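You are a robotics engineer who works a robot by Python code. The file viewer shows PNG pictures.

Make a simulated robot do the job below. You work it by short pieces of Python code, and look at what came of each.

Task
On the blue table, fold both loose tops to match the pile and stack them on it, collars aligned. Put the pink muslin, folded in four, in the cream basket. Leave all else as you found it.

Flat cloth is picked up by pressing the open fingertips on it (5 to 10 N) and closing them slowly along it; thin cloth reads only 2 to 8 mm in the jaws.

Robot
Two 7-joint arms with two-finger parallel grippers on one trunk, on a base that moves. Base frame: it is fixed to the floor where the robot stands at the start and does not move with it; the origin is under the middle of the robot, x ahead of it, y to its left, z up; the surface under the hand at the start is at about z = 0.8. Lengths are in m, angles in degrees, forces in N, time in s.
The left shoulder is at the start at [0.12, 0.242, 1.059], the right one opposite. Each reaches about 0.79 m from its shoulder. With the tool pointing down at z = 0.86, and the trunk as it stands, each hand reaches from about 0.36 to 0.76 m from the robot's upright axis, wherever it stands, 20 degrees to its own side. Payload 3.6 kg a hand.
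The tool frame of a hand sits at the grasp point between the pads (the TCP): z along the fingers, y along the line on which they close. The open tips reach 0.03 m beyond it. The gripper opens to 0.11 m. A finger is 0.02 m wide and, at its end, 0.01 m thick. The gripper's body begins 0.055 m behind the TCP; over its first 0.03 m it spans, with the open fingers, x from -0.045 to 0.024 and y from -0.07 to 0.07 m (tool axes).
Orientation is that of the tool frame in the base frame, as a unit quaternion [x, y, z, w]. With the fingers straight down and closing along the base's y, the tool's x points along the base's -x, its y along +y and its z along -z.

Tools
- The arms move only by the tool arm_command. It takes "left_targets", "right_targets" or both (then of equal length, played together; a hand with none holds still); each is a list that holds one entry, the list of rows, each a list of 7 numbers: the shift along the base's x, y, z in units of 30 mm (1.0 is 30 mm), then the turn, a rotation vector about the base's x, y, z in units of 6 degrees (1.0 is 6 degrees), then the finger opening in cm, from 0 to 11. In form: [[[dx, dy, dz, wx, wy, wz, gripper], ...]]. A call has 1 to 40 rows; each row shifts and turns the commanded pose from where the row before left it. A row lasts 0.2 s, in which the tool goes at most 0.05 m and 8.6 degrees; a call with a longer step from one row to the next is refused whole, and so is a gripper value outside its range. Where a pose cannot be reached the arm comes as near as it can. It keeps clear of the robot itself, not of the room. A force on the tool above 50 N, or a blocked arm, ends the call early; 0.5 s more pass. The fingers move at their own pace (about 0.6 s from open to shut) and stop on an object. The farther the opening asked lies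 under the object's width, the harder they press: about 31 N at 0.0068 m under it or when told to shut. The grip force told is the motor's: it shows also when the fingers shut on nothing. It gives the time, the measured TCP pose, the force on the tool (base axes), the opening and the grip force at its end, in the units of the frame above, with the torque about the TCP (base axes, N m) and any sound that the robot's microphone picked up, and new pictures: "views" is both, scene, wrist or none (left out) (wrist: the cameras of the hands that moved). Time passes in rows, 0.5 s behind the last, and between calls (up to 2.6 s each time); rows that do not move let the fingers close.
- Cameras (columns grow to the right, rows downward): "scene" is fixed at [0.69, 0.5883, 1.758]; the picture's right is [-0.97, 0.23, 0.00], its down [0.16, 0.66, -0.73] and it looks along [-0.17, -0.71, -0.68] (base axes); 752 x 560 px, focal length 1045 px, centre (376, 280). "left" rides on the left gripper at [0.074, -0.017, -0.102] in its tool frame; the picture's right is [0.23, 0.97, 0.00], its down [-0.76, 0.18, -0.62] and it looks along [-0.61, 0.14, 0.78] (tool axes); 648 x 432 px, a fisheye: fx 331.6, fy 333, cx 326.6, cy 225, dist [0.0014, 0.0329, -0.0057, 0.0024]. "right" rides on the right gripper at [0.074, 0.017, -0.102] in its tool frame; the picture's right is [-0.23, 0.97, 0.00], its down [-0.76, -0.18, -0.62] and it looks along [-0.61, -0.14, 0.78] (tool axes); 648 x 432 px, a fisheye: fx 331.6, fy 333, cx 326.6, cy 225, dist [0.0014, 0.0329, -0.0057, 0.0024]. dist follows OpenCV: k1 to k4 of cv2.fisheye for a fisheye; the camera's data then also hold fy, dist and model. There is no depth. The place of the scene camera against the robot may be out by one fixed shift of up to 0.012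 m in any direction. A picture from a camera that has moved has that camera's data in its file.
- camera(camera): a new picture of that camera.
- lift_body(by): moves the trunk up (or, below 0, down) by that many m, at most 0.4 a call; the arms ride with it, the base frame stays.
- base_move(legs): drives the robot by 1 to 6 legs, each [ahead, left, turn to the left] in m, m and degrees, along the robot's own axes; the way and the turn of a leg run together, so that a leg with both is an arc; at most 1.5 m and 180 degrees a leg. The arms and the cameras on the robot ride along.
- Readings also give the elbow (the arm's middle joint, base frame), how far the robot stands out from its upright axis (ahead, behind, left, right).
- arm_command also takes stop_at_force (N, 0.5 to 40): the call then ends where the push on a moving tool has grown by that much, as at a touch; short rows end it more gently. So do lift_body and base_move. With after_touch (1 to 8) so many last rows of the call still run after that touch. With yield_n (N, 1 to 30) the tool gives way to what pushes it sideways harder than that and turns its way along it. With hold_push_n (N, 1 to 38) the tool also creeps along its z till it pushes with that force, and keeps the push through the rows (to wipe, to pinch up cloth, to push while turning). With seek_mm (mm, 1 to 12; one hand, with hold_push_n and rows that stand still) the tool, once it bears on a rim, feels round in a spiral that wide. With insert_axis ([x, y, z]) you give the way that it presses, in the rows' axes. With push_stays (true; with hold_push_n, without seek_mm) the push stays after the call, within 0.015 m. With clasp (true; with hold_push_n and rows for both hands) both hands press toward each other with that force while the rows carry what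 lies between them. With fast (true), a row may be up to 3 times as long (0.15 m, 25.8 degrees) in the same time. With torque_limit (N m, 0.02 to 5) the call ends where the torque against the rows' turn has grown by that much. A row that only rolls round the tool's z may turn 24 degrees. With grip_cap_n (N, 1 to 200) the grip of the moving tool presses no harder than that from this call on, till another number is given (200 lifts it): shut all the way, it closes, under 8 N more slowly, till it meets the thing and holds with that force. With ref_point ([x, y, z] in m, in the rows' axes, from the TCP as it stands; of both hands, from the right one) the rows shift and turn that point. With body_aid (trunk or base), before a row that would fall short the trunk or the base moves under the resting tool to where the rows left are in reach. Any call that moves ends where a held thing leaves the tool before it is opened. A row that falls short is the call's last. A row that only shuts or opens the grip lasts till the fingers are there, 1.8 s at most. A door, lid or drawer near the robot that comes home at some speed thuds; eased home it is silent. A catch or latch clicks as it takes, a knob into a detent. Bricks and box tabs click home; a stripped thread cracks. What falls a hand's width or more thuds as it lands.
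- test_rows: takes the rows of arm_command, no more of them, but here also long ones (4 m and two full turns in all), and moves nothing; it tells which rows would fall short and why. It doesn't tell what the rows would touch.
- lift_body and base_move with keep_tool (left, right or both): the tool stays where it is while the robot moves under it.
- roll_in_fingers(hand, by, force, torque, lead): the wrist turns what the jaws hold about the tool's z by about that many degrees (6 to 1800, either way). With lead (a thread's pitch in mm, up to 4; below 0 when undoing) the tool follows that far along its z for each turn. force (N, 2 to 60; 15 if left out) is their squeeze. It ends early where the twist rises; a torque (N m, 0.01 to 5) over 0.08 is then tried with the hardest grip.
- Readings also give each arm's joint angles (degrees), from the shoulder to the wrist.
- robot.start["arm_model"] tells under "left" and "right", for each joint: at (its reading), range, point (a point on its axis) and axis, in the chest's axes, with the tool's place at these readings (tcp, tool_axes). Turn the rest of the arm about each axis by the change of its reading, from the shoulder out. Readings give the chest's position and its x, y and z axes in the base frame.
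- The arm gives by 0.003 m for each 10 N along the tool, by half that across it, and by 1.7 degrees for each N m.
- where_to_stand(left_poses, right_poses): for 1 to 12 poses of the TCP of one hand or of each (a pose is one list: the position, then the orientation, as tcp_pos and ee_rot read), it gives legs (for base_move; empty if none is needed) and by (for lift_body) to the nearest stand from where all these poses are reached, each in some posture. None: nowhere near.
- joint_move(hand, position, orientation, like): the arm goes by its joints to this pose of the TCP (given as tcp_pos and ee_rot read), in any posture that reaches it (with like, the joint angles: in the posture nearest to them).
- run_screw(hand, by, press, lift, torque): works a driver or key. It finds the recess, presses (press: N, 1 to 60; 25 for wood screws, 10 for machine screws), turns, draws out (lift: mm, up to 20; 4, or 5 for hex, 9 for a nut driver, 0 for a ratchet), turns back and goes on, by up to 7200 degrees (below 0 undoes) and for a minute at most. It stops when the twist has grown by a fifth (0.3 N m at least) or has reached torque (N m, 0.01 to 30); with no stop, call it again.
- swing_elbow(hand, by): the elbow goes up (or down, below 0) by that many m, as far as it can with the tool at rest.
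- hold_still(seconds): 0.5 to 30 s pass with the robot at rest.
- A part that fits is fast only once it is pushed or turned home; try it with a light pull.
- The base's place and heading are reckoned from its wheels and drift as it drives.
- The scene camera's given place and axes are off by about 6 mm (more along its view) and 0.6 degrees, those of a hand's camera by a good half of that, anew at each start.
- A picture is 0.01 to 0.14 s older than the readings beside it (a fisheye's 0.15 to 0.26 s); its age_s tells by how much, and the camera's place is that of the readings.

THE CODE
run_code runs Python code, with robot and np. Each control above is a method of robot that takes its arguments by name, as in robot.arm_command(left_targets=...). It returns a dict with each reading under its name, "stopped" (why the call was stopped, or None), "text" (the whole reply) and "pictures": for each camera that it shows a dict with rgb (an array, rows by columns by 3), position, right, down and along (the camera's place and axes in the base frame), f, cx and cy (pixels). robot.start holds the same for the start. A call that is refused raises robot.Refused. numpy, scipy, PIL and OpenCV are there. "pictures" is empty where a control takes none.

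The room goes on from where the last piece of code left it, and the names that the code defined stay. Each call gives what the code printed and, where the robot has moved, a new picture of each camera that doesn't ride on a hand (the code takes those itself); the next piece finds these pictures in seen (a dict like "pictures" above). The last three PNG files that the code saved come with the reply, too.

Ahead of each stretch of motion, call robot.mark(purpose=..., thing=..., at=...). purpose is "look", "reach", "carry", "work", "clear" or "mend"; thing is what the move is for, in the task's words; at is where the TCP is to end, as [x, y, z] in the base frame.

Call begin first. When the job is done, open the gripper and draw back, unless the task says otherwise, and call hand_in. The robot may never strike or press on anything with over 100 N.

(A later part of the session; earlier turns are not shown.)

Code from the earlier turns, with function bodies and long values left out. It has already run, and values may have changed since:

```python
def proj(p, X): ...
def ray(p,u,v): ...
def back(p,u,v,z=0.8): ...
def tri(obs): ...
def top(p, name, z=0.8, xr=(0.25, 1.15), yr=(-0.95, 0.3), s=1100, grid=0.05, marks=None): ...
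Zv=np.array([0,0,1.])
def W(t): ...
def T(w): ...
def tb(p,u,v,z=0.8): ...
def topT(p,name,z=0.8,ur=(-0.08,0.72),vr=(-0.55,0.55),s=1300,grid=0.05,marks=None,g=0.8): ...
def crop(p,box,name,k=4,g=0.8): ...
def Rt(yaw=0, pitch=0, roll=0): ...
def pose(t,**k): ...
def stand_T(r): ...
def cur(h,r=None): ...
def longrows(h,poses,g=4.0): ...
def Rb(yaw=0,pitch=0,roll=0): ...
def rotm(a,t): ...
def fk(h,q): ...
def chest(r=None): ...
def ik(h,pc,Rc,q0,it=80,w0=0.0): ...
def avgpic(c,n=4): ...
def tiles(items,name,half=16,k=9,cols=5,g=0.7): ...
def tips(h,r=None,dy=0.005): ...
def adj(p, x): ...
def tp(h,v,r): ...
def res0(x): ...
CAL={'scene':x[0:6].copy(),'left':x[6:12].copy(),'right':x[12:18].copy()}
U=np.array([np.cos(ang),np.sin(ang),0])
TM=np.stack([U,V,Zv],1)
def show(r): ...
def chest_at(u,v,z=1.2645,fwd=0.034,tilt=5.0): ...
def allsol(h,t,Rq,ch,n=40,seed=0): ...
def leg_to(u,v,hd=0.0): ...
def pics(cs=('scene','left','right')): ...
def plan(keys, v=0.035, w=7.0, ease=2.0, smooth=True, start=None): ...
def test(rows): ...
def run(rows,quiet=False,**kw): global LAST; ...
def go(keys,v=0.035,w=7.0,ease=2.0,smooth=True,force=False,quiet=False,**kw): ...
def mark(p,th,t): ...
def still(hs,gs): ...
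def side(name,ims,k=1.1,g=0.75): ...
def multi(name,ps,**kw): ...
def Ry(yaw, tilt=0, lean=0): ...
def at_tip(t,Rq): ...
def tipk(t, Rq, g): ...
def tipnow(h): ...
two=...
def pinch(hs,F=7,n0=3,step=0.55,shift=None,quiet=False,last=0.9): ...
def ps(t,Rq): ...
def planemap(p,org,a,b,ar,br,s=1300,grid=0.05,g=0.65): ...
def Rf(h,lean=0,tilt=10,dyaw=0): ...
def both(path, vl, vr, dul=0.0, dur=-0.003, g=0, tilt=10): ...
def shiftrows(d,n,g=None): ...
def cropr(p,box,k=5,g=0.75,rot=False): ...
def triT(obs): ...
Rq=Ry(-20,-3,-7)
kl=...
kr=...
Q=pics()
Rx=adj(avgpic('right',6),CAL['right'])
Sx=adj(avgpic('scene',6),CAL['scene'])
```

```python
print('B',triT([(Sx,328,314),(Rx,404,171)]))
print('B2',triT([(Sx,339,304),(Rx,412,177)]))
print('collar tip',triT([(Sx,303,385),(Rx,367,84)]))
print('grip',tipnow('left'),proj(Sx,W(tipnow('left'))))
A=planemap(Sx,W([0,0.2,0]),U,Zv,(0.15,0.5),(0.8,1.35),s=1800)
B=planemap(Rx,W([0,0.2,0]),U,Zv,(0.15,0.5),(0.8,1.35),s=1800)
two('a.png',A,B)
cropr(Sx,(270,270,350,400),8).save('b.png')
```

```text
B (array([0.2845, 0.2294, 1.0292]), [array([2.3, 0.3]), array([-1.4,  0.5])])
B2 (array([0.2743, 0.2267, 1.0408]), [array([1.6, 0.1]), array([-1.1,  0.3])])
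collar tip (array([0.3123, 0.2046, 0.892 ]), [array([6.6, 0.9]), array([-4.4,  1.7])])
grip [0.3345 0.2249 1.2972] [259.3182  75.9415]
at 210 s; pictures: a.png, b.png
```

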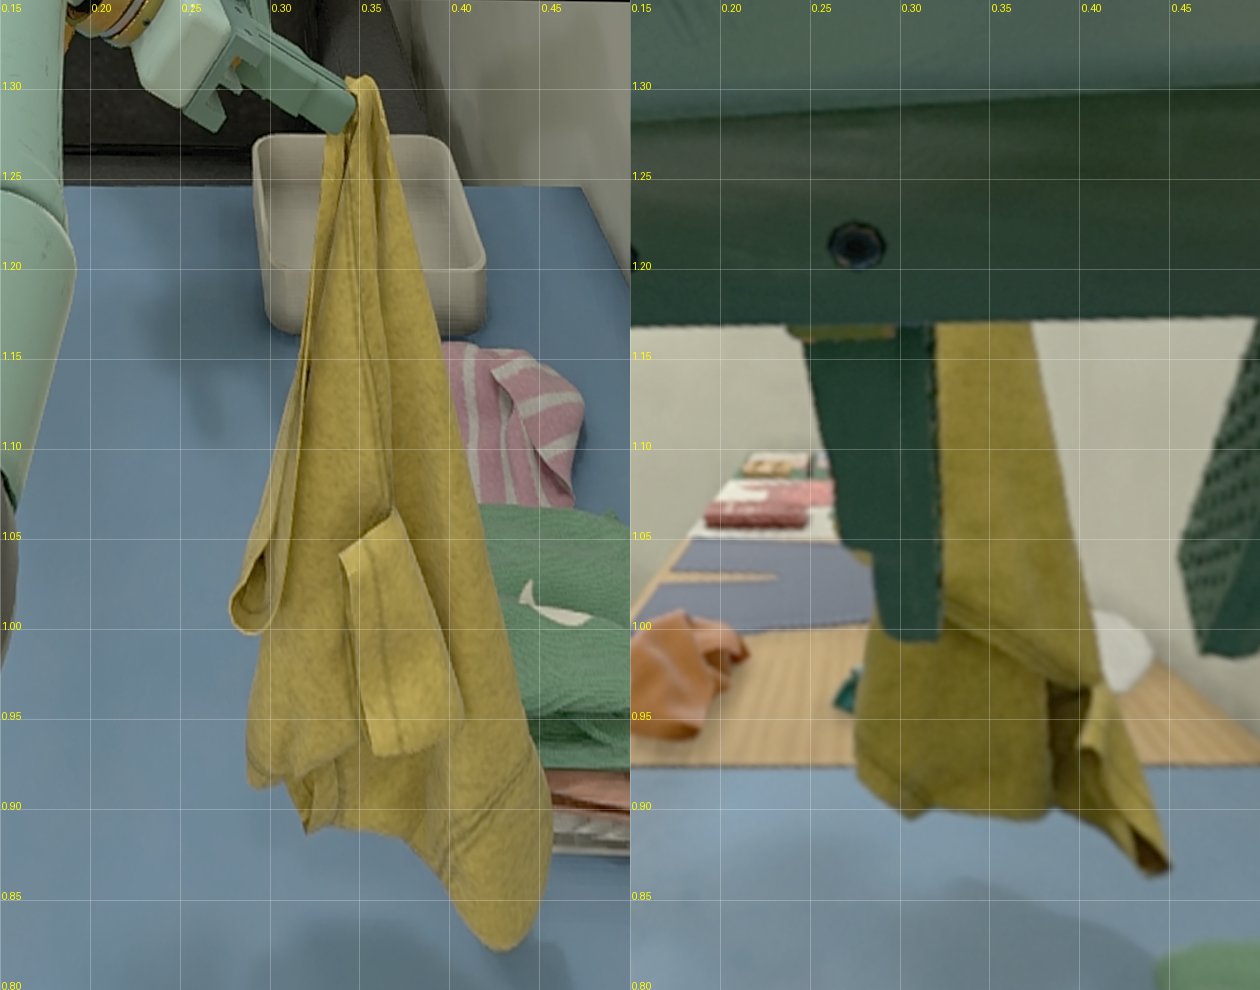

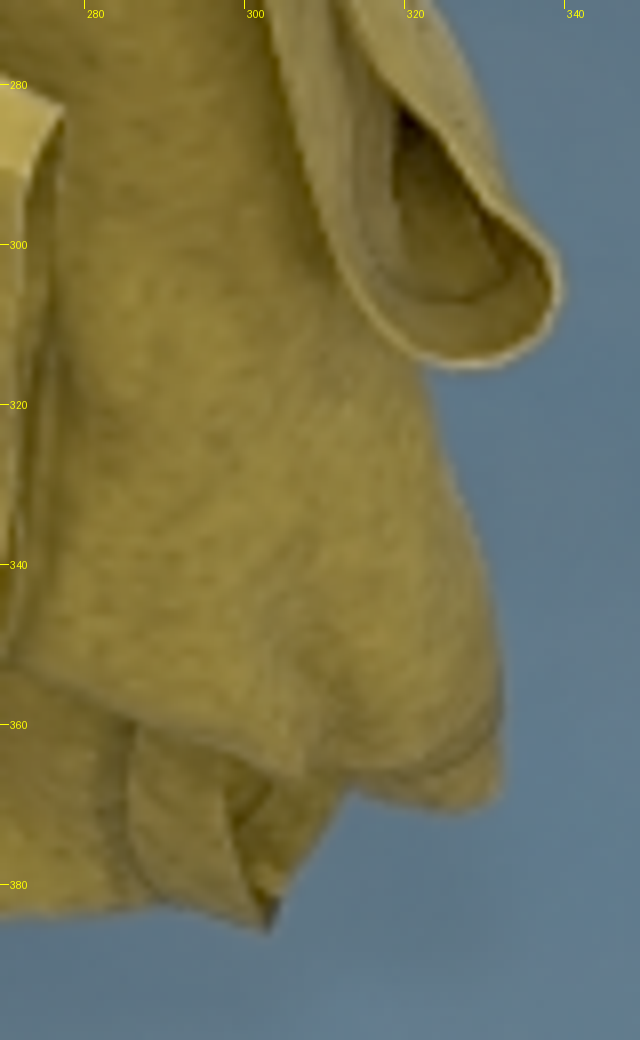

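```python
mark('carry','yellow top',[0.25,0.08,1.2])
lg=leg_to(-0.187,0.05);print(lg)
LAST=robot.base_move(legs=[lg]);show(LAST)
kl=[tipk([0.265,0.215,1.235],Ry(-8,50),0),tipk([0.262,0.16,1.195],Ry(-8,45),0),tipk([0.26,0.075,1.165],Ry(-8,40),0)]
kr=[tipk([0.225,-0.11,1.06],Ry(82,48),4),tipk([0.215,-0.12,1.02],Ry(84,52),4.5),tipk([0.21,-0.125,0.985],Ry(85,55),5)]
go({'left':kl,'right':kr},v=0.022)
Q=pics();side('a.png',[Q['left'],Q['right']])
cropr(Q['scene'],(200,0,480,460),2).save('b.png')
```

```text
[-0.06627836106664747, -0.0010106676088769465, 0.09999999999999964]
left T [0.2438 0.2288 1.3139] zax [ 0.81 -0.11 -0.58] yax [0.14 0.99 0.  ] w 0.002 gf 14.8 F [-0.5  0.7 -0.2] q [112.4, 53.0, -69.6, 136.5, 105.5, -112.1, 109.9] elb [0.06 0.52 1.34]
right T [ 0.2308 -0.1212  1.1212] zax [ 0.12  0.7  -0.7 ] yax [-0.99  0.17 -0.  ] w 0.0406 gf 0.0 F [ 0.3 -0.7  2.1] q [60.6, 62.5, -50.3, 121.4, 124.0, -76.4, -8.5] elb [ 0.01 -0.46  1.19]
base [-0.1851  0.052 ] 0.2 chest [-0.1522  0.0502  1.2643] 5.0 out [0.47, 0.33, 0.54, 0.58] t 211.7 stopped None
test 12 rows (x1): every row is in reach
left T [0.2404 0.078  1.188 ] zax [ 0.64 -0.09 -0.76] yax [ 0.14  0.99 -0.  ] w 0.002 gf 13.8 F [-0.8  0.2 -0.4] q [107.2, 21.9, -85.8, 125.5, 102.5, -115.3, 132.5] elb [0.16 0.38 1.32]
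right T [ 0.2084 -0.1497  1.0024] zax [ 0.07  0.81 -0.58] yax [-1.    0.09  0.  ] w 0.0496 gf 0.2 F [ 0.2 -0.7  2.8] q [34.9, 66.4, -46.3, 114.5, 128.8, -60.7, -46.6] elb [-0.04 -0.47  1.14]
base [-0.1852  0.052 ] 0.2 chest [-0.1513  0.0503  1.2606] 5.2 out [0.45, 0.33, 0.39, 0.6] t 215.2 stopped None
  > left joints allow a turn about the tool's z of: [320.0, -40.0]
  > right joints allow a turn about the tool's z of: [260.0, -180.0]
at 216 s; pictures: scene, a.png, b.png
```

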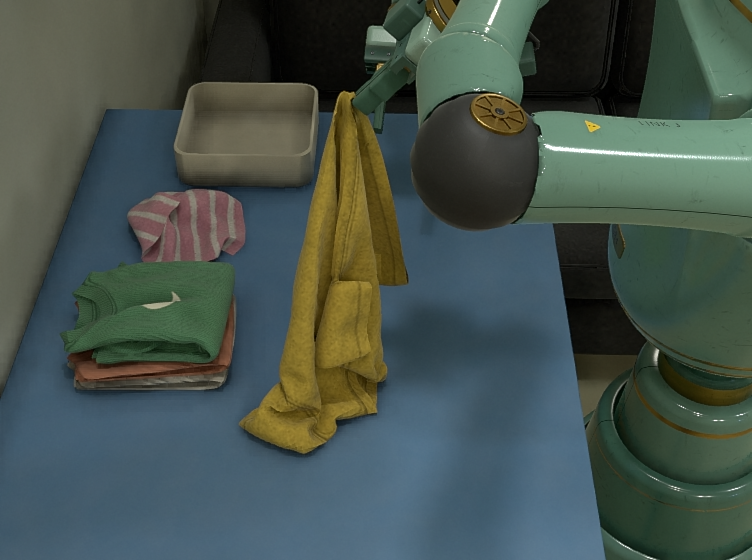

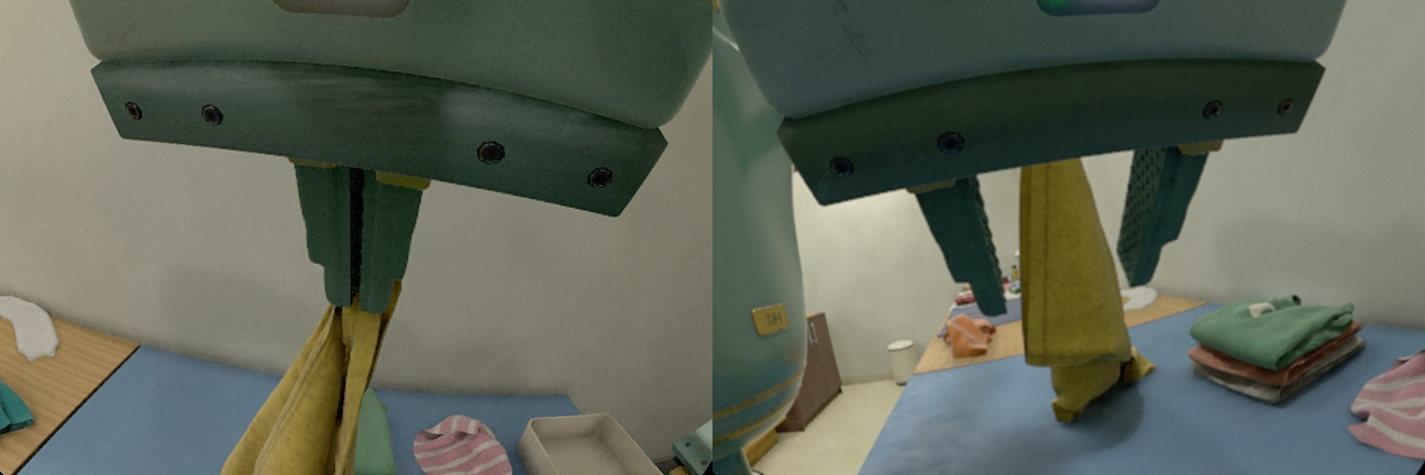

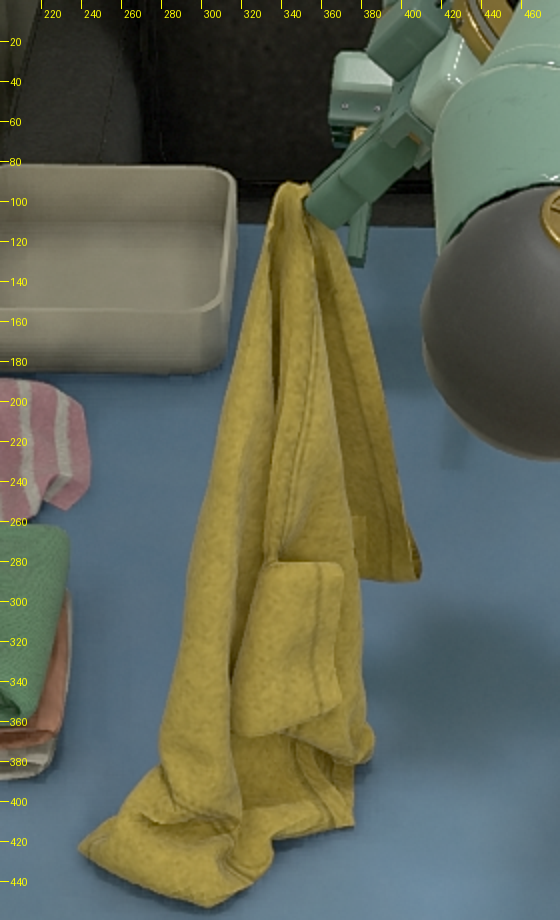

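```python
Rx=adj(avgpic('right',4),CAL['right']);Sx=adj(avgpic('scene',4),CAL['scene'])
two('a.png',cropr(Sx,(330,180,430,330),6),cropr(Rx,(230,40,400,220),5,rot=True,g=0.6))
```

```text
at 216 s; pictures: a.png
```

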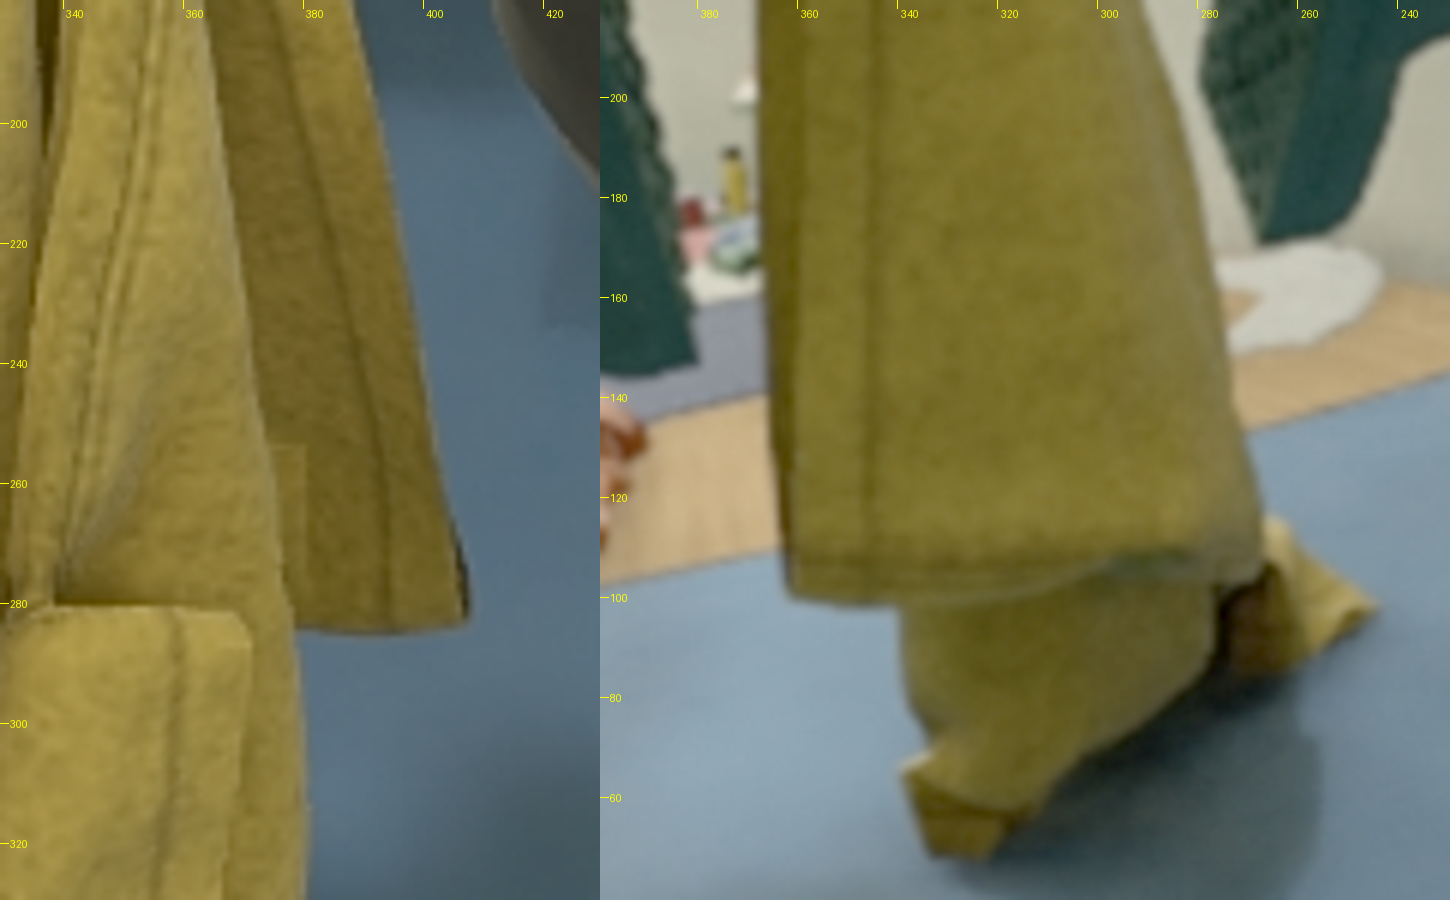

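```python
Bc,r=triT([(Sx,407.5,283),(Rx,361.5,100)]);print(Bc,r)
Bs,r=triT([(Sx,394.5,284.5),(Rx,346.5,98.5)]);print(Bs,r)
def epi(p1,uv1,p2,pts):
    best=None
    for a,b in zip(pts[:-1],pts[1:]):
        for t in np.linspace(0,1,40):
            q=np.array(a)*(1-t)+np.array(b)*t;X,r=tri([(p1,*uv1),(p2,*q)]);e=np.abs(r).sum()
            if best is None or e<best[0]: best=(e,T(X),q)
    return best
print(epi(Sx,(379,284),Rx,[(361,100),(340,98),(320,99),(300,104),(280,102)]))
print(proj(Sx,W(tipnow('left'))),tipnow('left'))
for h in ['right']:
    for X in tips(h,dy=0): print(T(X),proj(Sx,X))
```

```text
[0.2017 0.0499 0.9008] [array([4.1, 0.3]), array([-4.7,  1.1])]
[0.2165 0.0487 0.8963] [array([4.5, 0.6]), array([-5.1,  1.5])]
(np.float64(0.0), array([0.2404, 0.0427, 0.8917]), array([316.4103,  99.8974]))
[360.3472 108.3919] [0.2595 0.0752 1.1651]
[ 0.1858 -0.1231  0.9852] [426.0578 138.9259]
[ 0.2352 -0.1276  0.985 ] [386.596  136.2925]
at 216 s; pictures: none, as the robot has not moved
```

```python
Rg=Ry(12,45)
gtip=np.array([0.222,0.048,0.903]);ax=TM.T@Rg.apply([0,0,1])
pre=gtip-0.062*ax
k=[tipk([0.178,-0.05,0.965],Ry(45,47),5),tipk(pre,Rg,5)]
if test(plan({'right':k+[tipk(gtip,Rg,5)]})):
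    mark('reach','yellow top',at_tip(gtip,Rg))
    go({'right':k},v=0.03,w=7.5)
    Q=pics();side('a.png',[Q['left'],Q['right']])
    two('b.png',cropr(Q['scene'],(330,180,480,330),5),cropr(Q['right'],(230,60,420,250),4,rot=True,g=0.6))
```

```text
test 15 rows (x1): right hand would fall short: row 11, 12 (row 11: the arm would meet the robot's body; short by 0.018 m and 6.0 degrees; another posture of the arm reaches the last pose; with body_aid the robot looks for a place from which the rows are in reach)
at 216 s; pictures: scene
```

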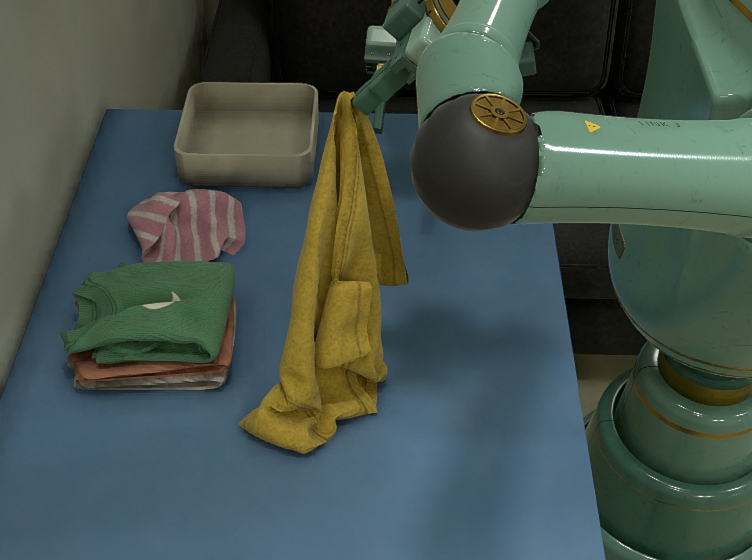

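```python
for yaw,tilt,d in [(22,40,0.05),(28,42,0.05),(20,34,0.055),(30,36,0.055)]:
    Rg=Ry(yaw,tilt);ax=TM.T@Rg.apply([0,0,1])
    pre=gtip-np.array([d*0.95,0.006,-0.025])
    k=[tipk([0.182,-0.045,0.955],Ry(55,46),5),tipk(pre,Rg,5)]
    print(yaw,tilt,end=' ');test(plan({'right':k+[tipk(gtip,Rg,5)]}))
```

```text
22 40 test 13 rows (x1): every row is in reach
28 42 test 12 rows (x1): every row is in reach
20 34 test 14 rows (x1): every row is in reach
30 36 test 12 rows (x1): every row is in reach
at 216 s; pictures: scene
```

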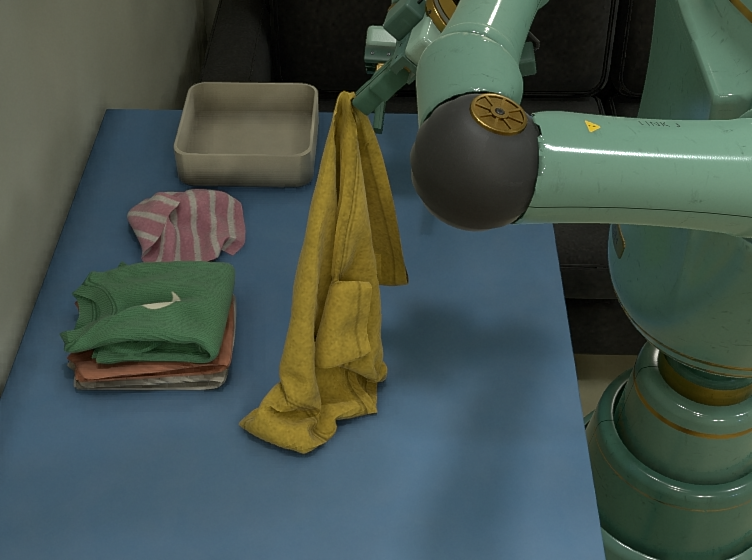

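```python
Rg=Ry(22,40);pre=gtip-np.array([0.0475,0.006,-0.025])
mark('reach','yellow top',at_tip(gtip,Rg))
go({'right':[tipk([0.180,-0.045,0.955],Ry(55,46),5),tipk(pre,Rg,5)]},v=0.03,w=7.5)
Rx0=Rx
Q=pics();side('a.png',[Q['left'],Q['right']])
two('b.png',cropr(Q['scene'],(330,180,480,330),5),cropr(Q['right'],(230,60,420,250),4,rot=True,g=0.6))
```

```text
test 11 rows (x1): every row is in reach
left T [0.2402 0.0785 1.1882] zax [ 0.64 -0.09 -0.76] yax [ 0.14  0.99 -0.  ] w 0.002 gf 14.0 F [-0.1  0.1 -0.8] q [106.6, 22.0, -86.0, 125.6, 101.8, -115.2, 132.3] elb [0.16 0.38 1.33]
right T [0.1561 0.0356 0.9516] zax [ 0.6   0.24 -0.76] yax [-0.37  0.93 -0.01] w 0.0496 gf 0.0 F [ 0.5 -2.3  0.5] q [17.6, 15.6, -59.6, 131.4, 30.3, -114.0, 77.4] elb [-0.05 -0.25  0.97]
base [-0.1852  0.052 ] 0.2 chest [-0.1522  0.0505  1.2639] 5.0 out [0.45, 0.33, 0.39, 0.38] t 219.0 stopped None
  > right joints allow a turn about the tool's z of: [60.0, -350.0]
at 219 s; pictures: scene, a.png, b.png
```

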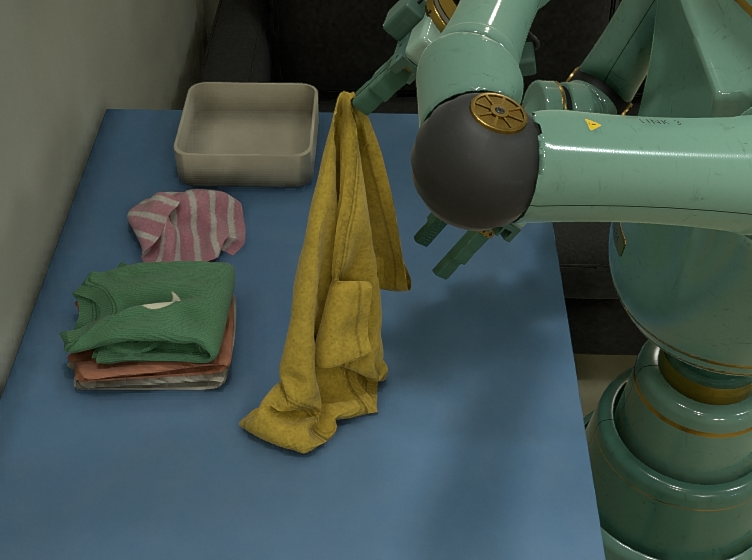

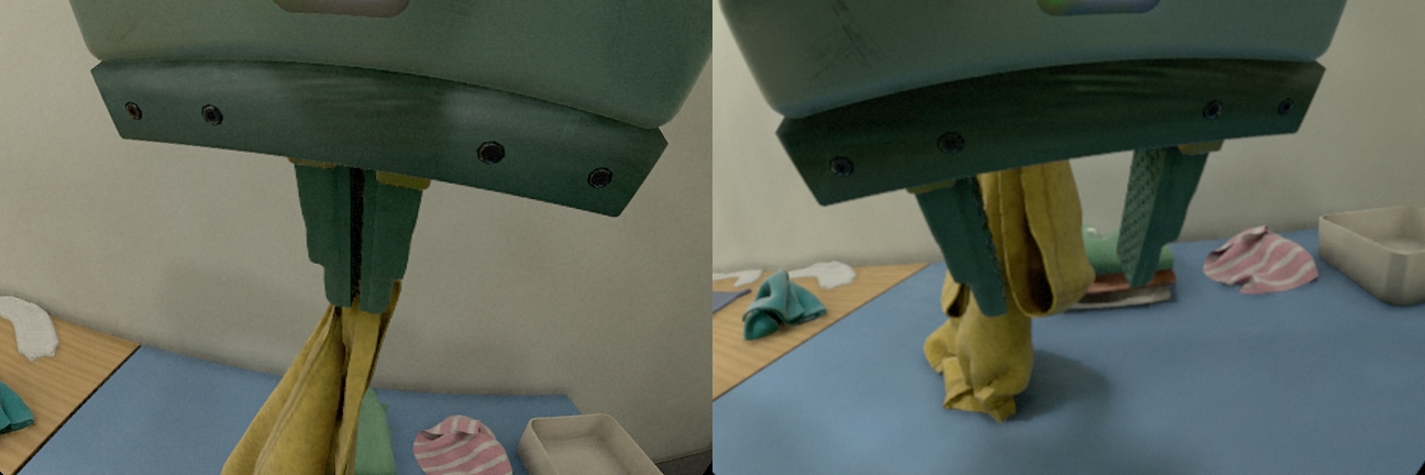

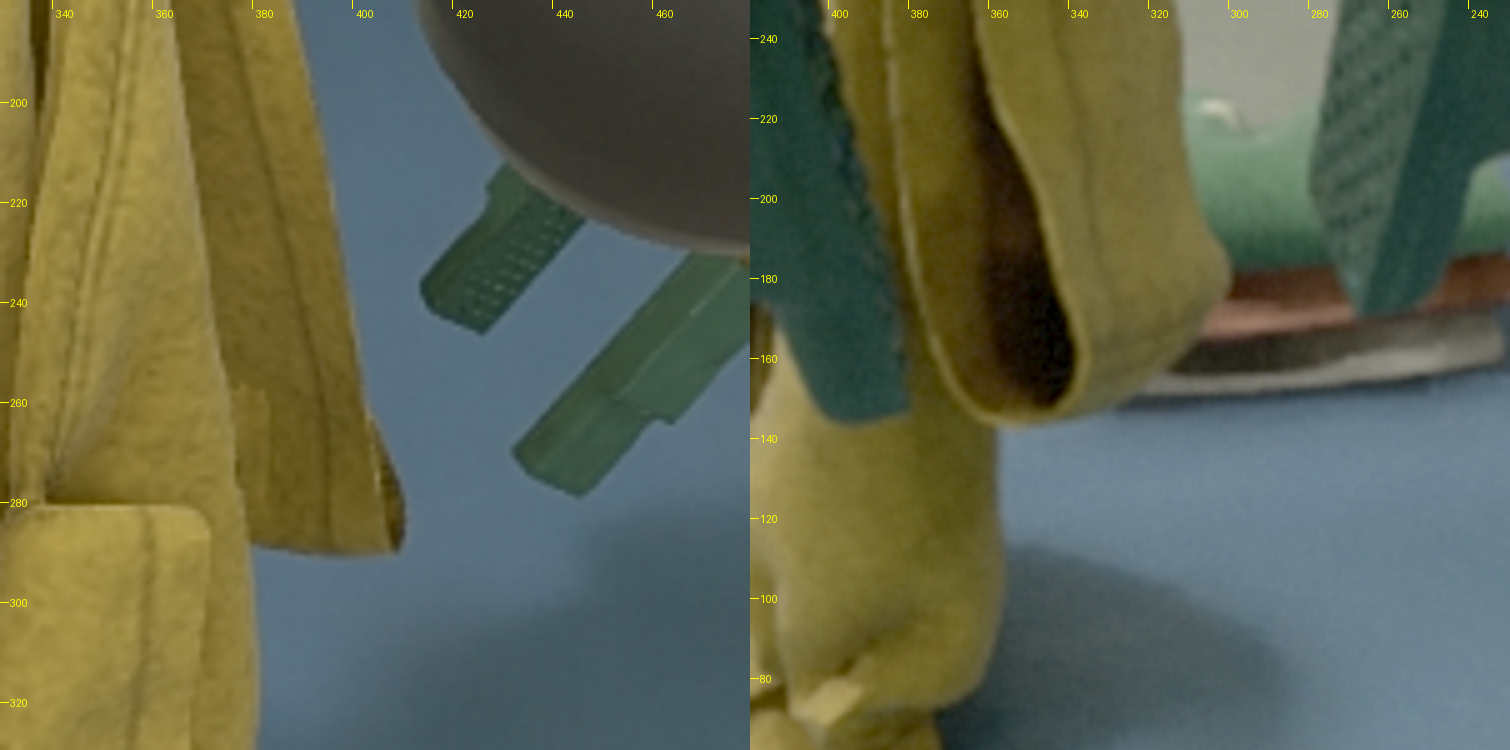

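```python
Bc,r=triT([(Q['scene'],408,289),(Q['right'],353,143)]);print(Bc,r)
print(triT([(Q['scene'],410,279),(Q['right'],338,162)]),triT([(Q['scene'],405,275),(Q['right'],375,162)]))
g=Bc+np.array([0.022,-0.001,0.004]);print(g)
go({'right':[tipk((tipnow('right')+g)/2+[0,0.003,0.002],Ry(20,40),4.6),tipk(g,Ry(15,40),4.2)]},v=0.016,quiet=True)
Q=pics();side('a.png',[Q['left'],Q['right']])
two('b.png',cropr(Q['scene'],(330,180,480,330),5),cropr(Q['right'],(230,60,420,250),4,rot=True,g=0.6))
```

```text
[0.2039 0.0658 0.902 ] [array([1.7, 3. ]), array([-4.2,  5.4])]
(array([0.2031, 0.0564, 0.9119]), [array([0.6, 1.3]), array([-1.8,  2.4])]) (array([0.204 , 0.0711, 0.9206]), [array([5. , 8.6]), array([-12.2,  16. ])])
[0.2259 0.0648 0.906 ]
test 6 rows (x1): every row is in reach
at 221 s; pictures: scene, a.png, b.png
```

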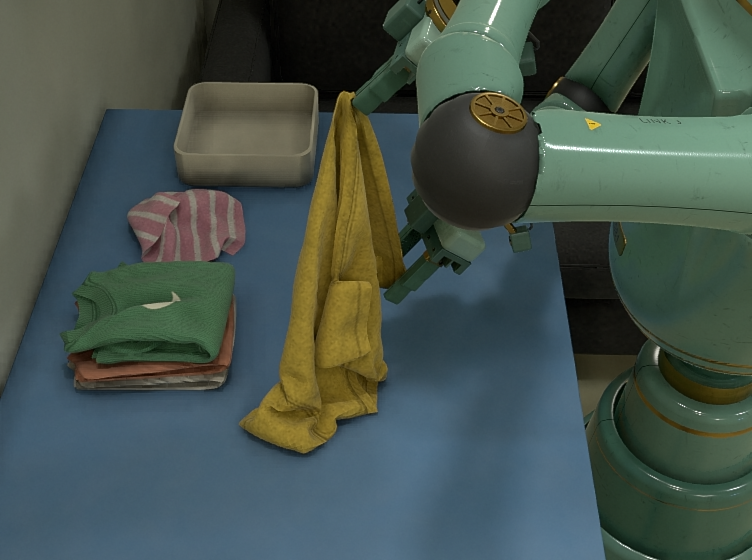

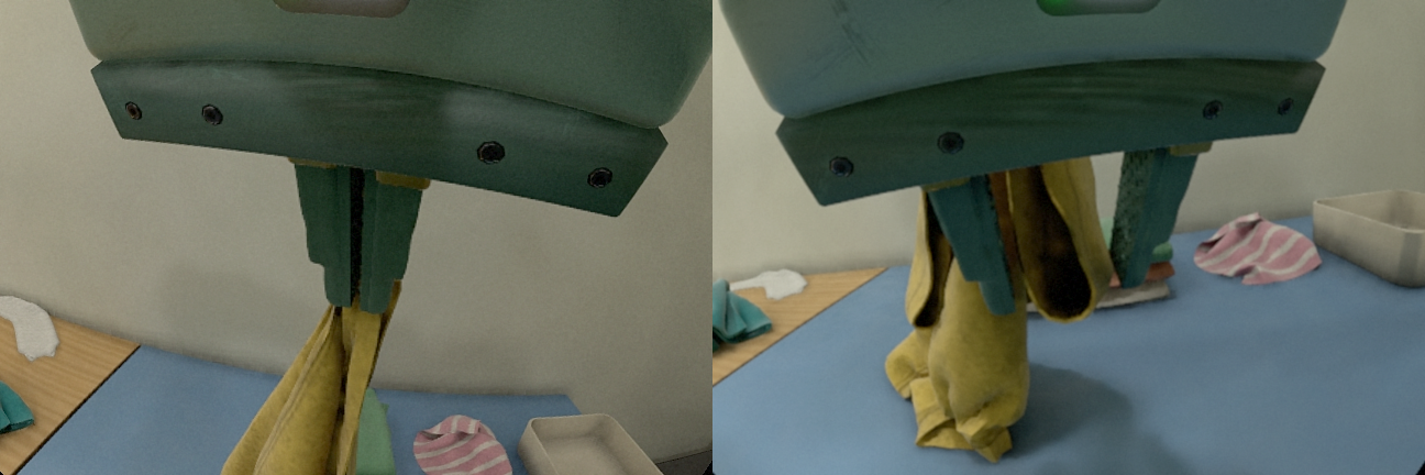

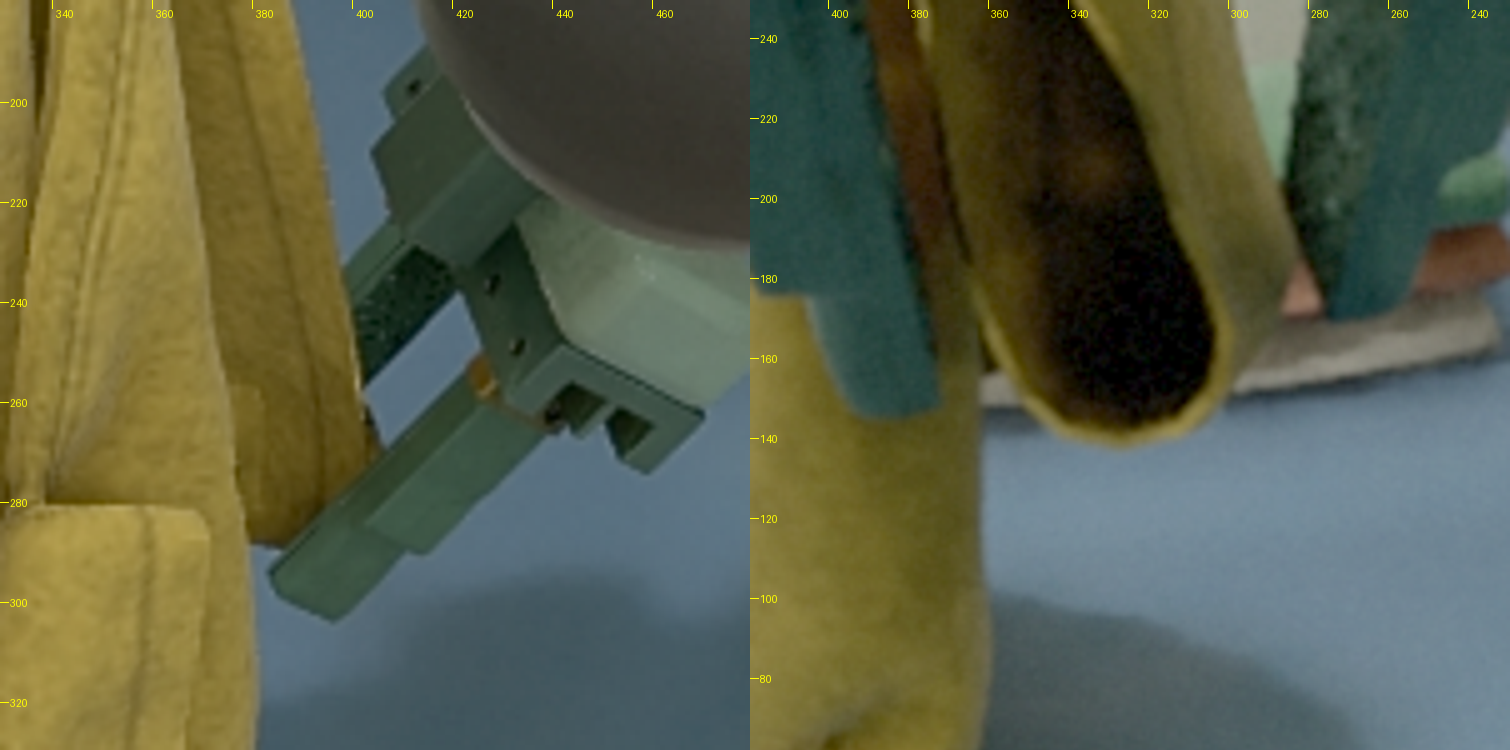

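```python
mark('work','yellow top',T(cur('right')[0]))
run(still(['right'],[2.5,1.0,0,0]),quiet=True);print(LAST['right_grip_width'],LAST['right_finger_force'])
tl,tr=tipnow('left'),tipnow('right');print(tl,tr,np.linalg.norm(tl-tr))
if LAST['right_grip_width']>0.0008:
    kl=[];kr=[]
    for a,c,RL,RR in [(25,(0.243,0.066,1.065),Ry(-10,40),Ry(35,38)),(50,(0.243,0.062,1.11),Ry(-12,38),Ry(55,28,-10)),(72,(0.24,0.06,1.16),Ry(-14,36),Ry(75,14,-20)),(90,(0.235,0.06,1.195),Ry(-15,35),Ry(90,5,-28))]:
        d=np.array([0.13*(1-a/90),np.sin(np.radians(a)),np.cos(np.radians(a))]);d=d/np.linalg.norm(d)*0.126
        kl.append(tipk(np.array(c)+d,RL,0));kr.append(tipk(np.array(c)-d,RR,0))
    mark('work','yellow top',kr[-1][0])
    go({'left':kl,'right':kr},v=0.028,w=6)
Q=pics();side('a.png',[Q['left'],Q['right']])
cropr(Q['scene'],(200,0,520,460),2).save('b.png')
```

```text
0.0032 7.7
[0.2594 0.0756 1.1652] [0.2256 0.0645 0.9059] 0.2617091485713954
test 16 rows (x1): every row is in reach
left T [0.2181 0.1898 1.2192] zax [ 0.55 -0.15 -0.82] yax [0.26 0.97 0.  ] w 0.002 gf 14.1 F [-0.4 -0.  -0.4] q [105.9, 46.6, -74.9, 135.7, 114.3, -111.3, 109.6] elb [0.1  0.5  1.31]
right T [ 0.2208 -0.0684  1.2216] zax [ 0.47  0.08 -0.88] yax [-0.88  0.04 -0.47] w 0.0032 gf 8.3 F [ 0.5 -0.9 -0.3] q [94.8, 35.3, -61.9, 129.0, 130.6, -137.4, 50.1] elb [ 0.14 -0.35  1.28]
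base [-0.1852  0.052 ] 0.2 chest [-0.1523  0.0504  1.2635] 5.0 out [0.43, 0.33, 0.52, 0.47] t 236.2 stopped None
  > left joints allow a turn about the tool's z of: [310.0, -70.0]
  > right joints allow a turn about the tool's z of: [140.0, -240.0]
at 238 s; pictures: scene, a.png, b.png
```

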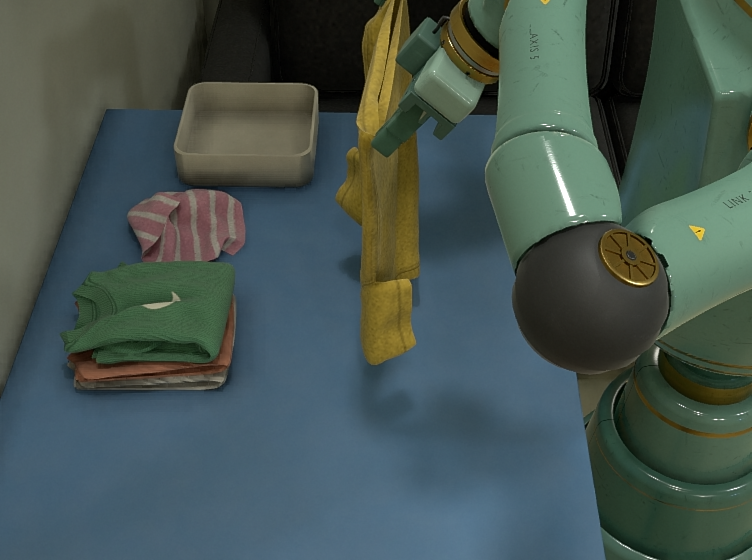

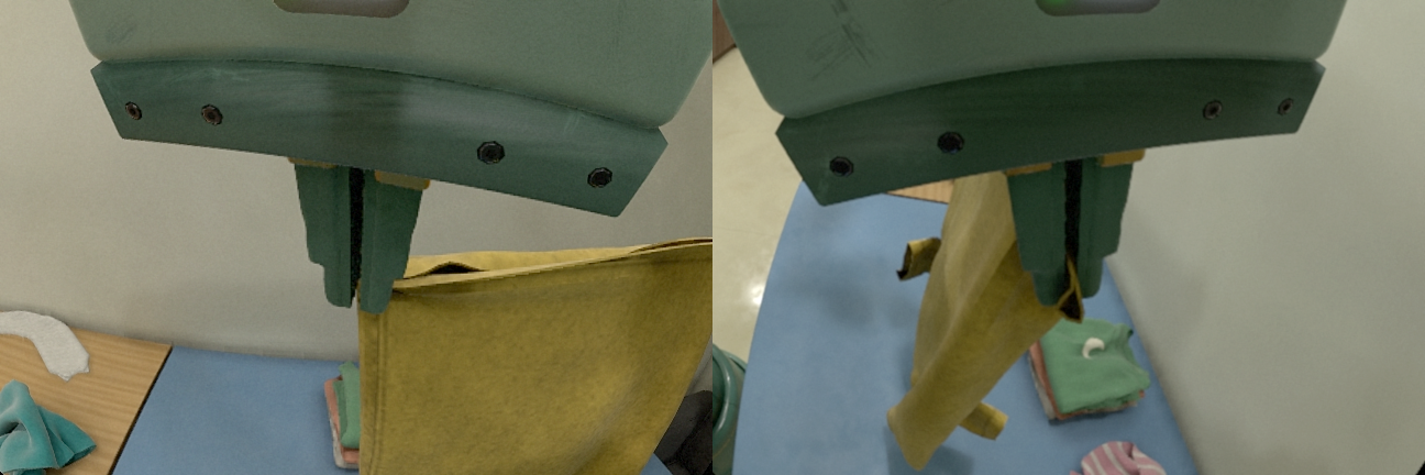

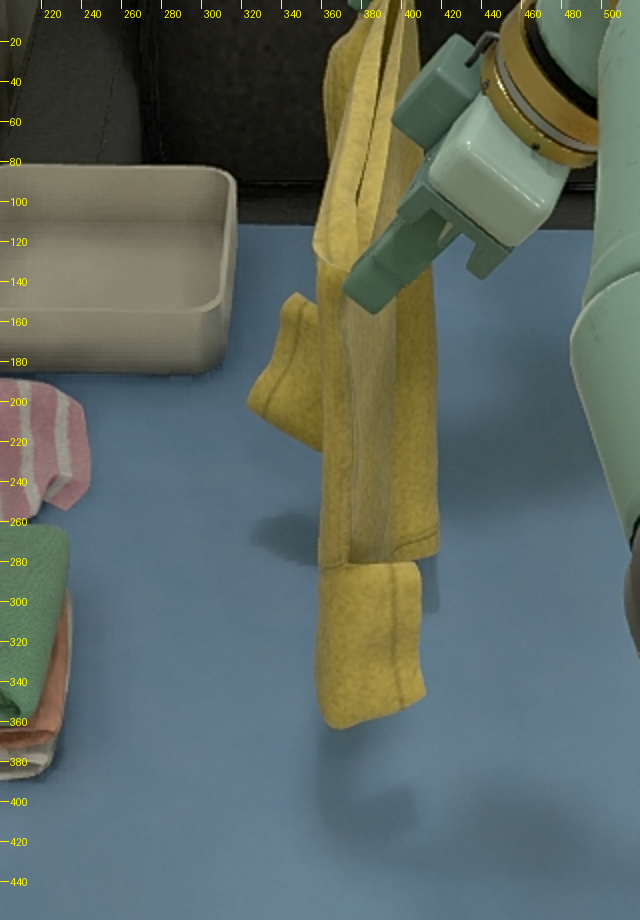

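```python
mark('work','yellow top',[0.38,0.185,0.84])
lg=leg_to(-0.365,0.0);print(lg)
LAST=robot.base_move(legs=[lg]);show(LAST)
tl,tr=tipnow('left'),tipnow('right');print(tl,tr)
def hem(path):
    # rows: u, centre v, z, left tilt, right lean
    return {'left':[tipk([u,c+0.127,z],Ry(-15,a),0) for u,c,z,a,b in path],'right':[tipk([u-0.003,c-0.127,z],Ry(90,5,-b),0) for u,c,z,a,b in path]}
go(hem([(0.04,0.005,1.165,31,25),(0.06,0.012,1.125,27,22),(0.105,0.04,1.075,23,18),(0.155,0.066,1.025,19,15)]),v=0.02)
Q=pics();side('a.png',[Q['left'],Q['right']])
cropr(Q['scene'],(380,100,700,480),3).save('b.png')
```

```text
[-0.17985976658564873, -0.05169524685066247, -0.20000000000000107]
left T [0.0384 0.1358 1.2199] zax [ 0.55 -0.15 -0.82] yax [0.27 0.96 0.  ] w 0.002 gf 14.5 F [-0.4 -0.3  0.1] q [105.9, 46.6, -74.9, 135.7, 114.3, -111.3, 109.6] elb [-0.08  0.45  1.31]
right T [ 0.0397 -0.1223  1.2217] zax [ 0.47  0.08 -0.88] yax [-0.88  0.04 -0.47] w 0.0032 gf 7.8 F [ 0.6 -1.2 -0.3] q [94.8, 35.3, -61.8, 129.0, 130.6, -137.4, 50.1] elb [-0.04 -0.4   1.27]
base [-0.3629 -0.0004] -0.3 chest [-0.3326 -0.0013  1.2636] 5.0 out [0.43, 0.32, 0.51, 0.47] t 240.3 stopped None
[0.0549 0.1314 1.1953] [ 0.0537 -0.1199  1.1953]
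test 14 rows (x1): every row is in reach
left T [0.1466 0.1964 1.0529] zax [ 0.31 -0.09 -0.95] yax [ 0.26  0.97 -0.  ] w 0.002 gf 14.3 F [-0.6 -0.4  0.1] q [81.5, 46.8, -78.1, 108.0, 98.1, -97.4, 75.1] elb [-0.08  0.45  1.21]
right T [ 0.1451 -0.0629  1.0528] zax [ 0.26  0.08 -0.96] yax [-0.97  0.02 -0.26] w 0.0029 gf 8.1 F [ 0.3 -0.3 -0.1] q [65.4, 16.5, -55.8, 97.1, 98.1, -131.7, 19.9] elb [-0.04 -0.31  1.12]
base [-0.3629 -0.0004] -0.3 chest [-0.3315 -0.001   1.2637] 5.0 out [0.55, 0.32, 0.52, 0.38] t 244.4 stopped None
  > left joints allow a turn about the tool's z of: [250.0, -90.0]
  > right joints allow a turn about the tool's z of: [150.0, -190.0]
at 245 s; pictures: scene, a.png, b.png
```

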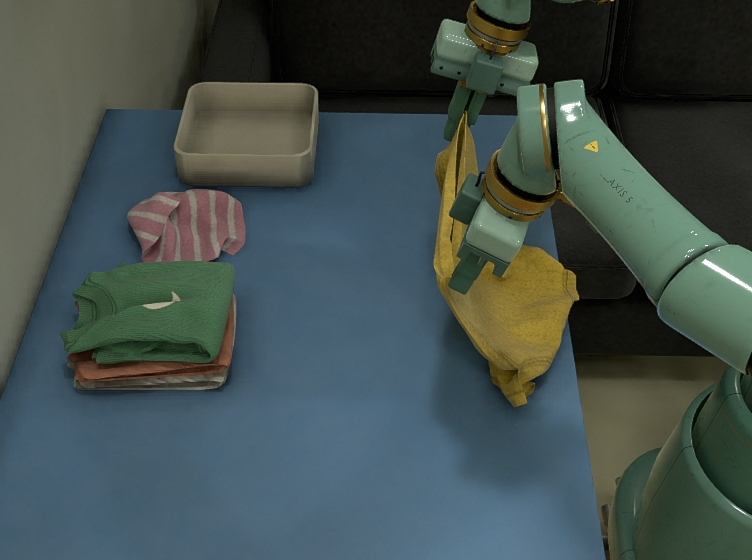

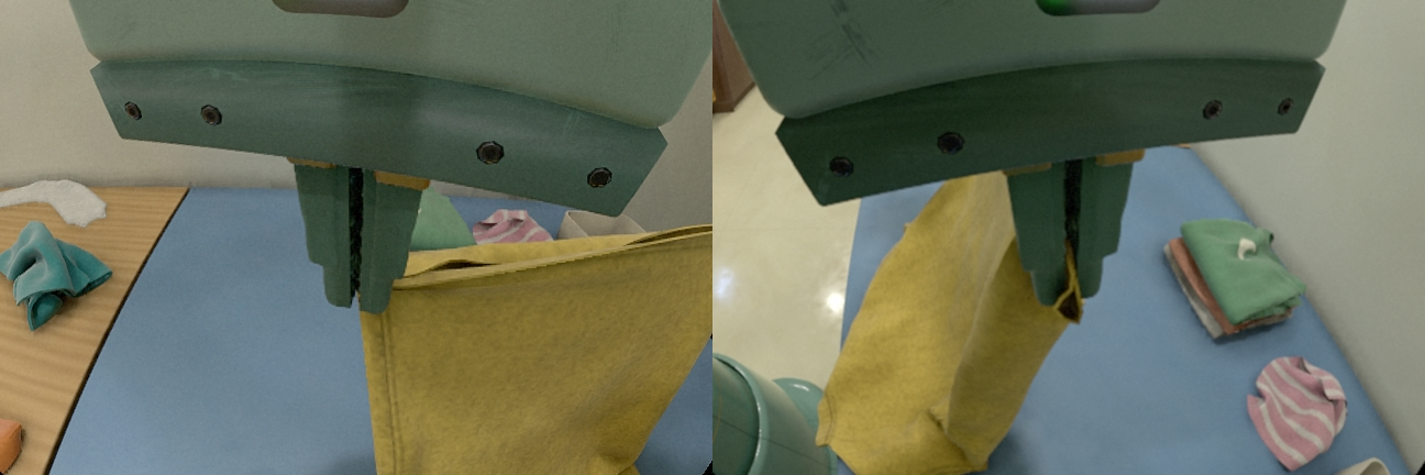

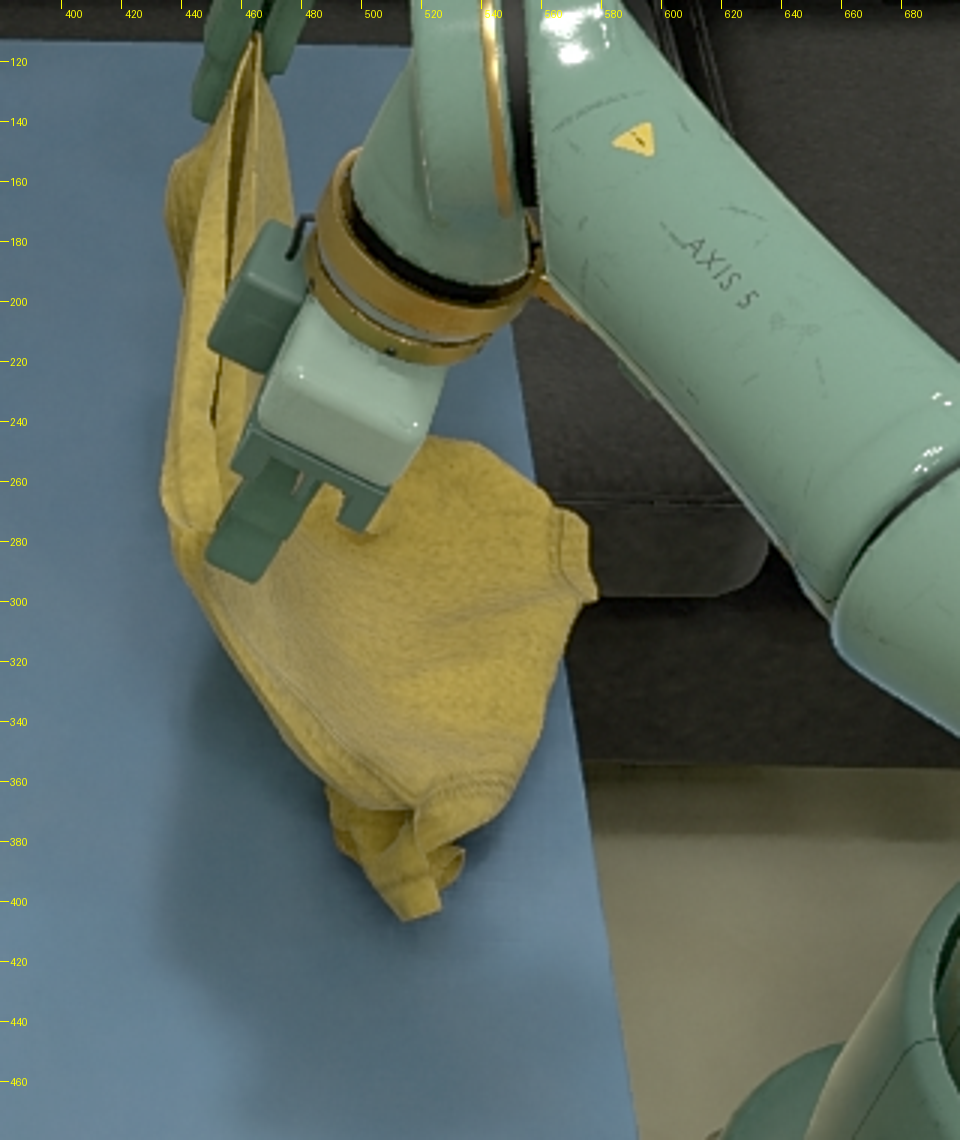

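```python
Rx=adj(avgpic('right',4),CAL['right']);Sx=adj(avgpic('scene',4),CAL['scene'])
cropr(Rx,(300,0,580,280),4,rot=True,g=0.6).save('a.png')
kw=dict(z=0.805,ur=(-0.08,0.25),vr=(-0.2,0.25),s=1600,grid=0.025)
multi('b.png',[Sx,Rx],**kw)
cropr(Sx,(460,230,600,420),6).save('c.png')
```

```text
at 245 s; pictures: a.png, b.png, c.png
```

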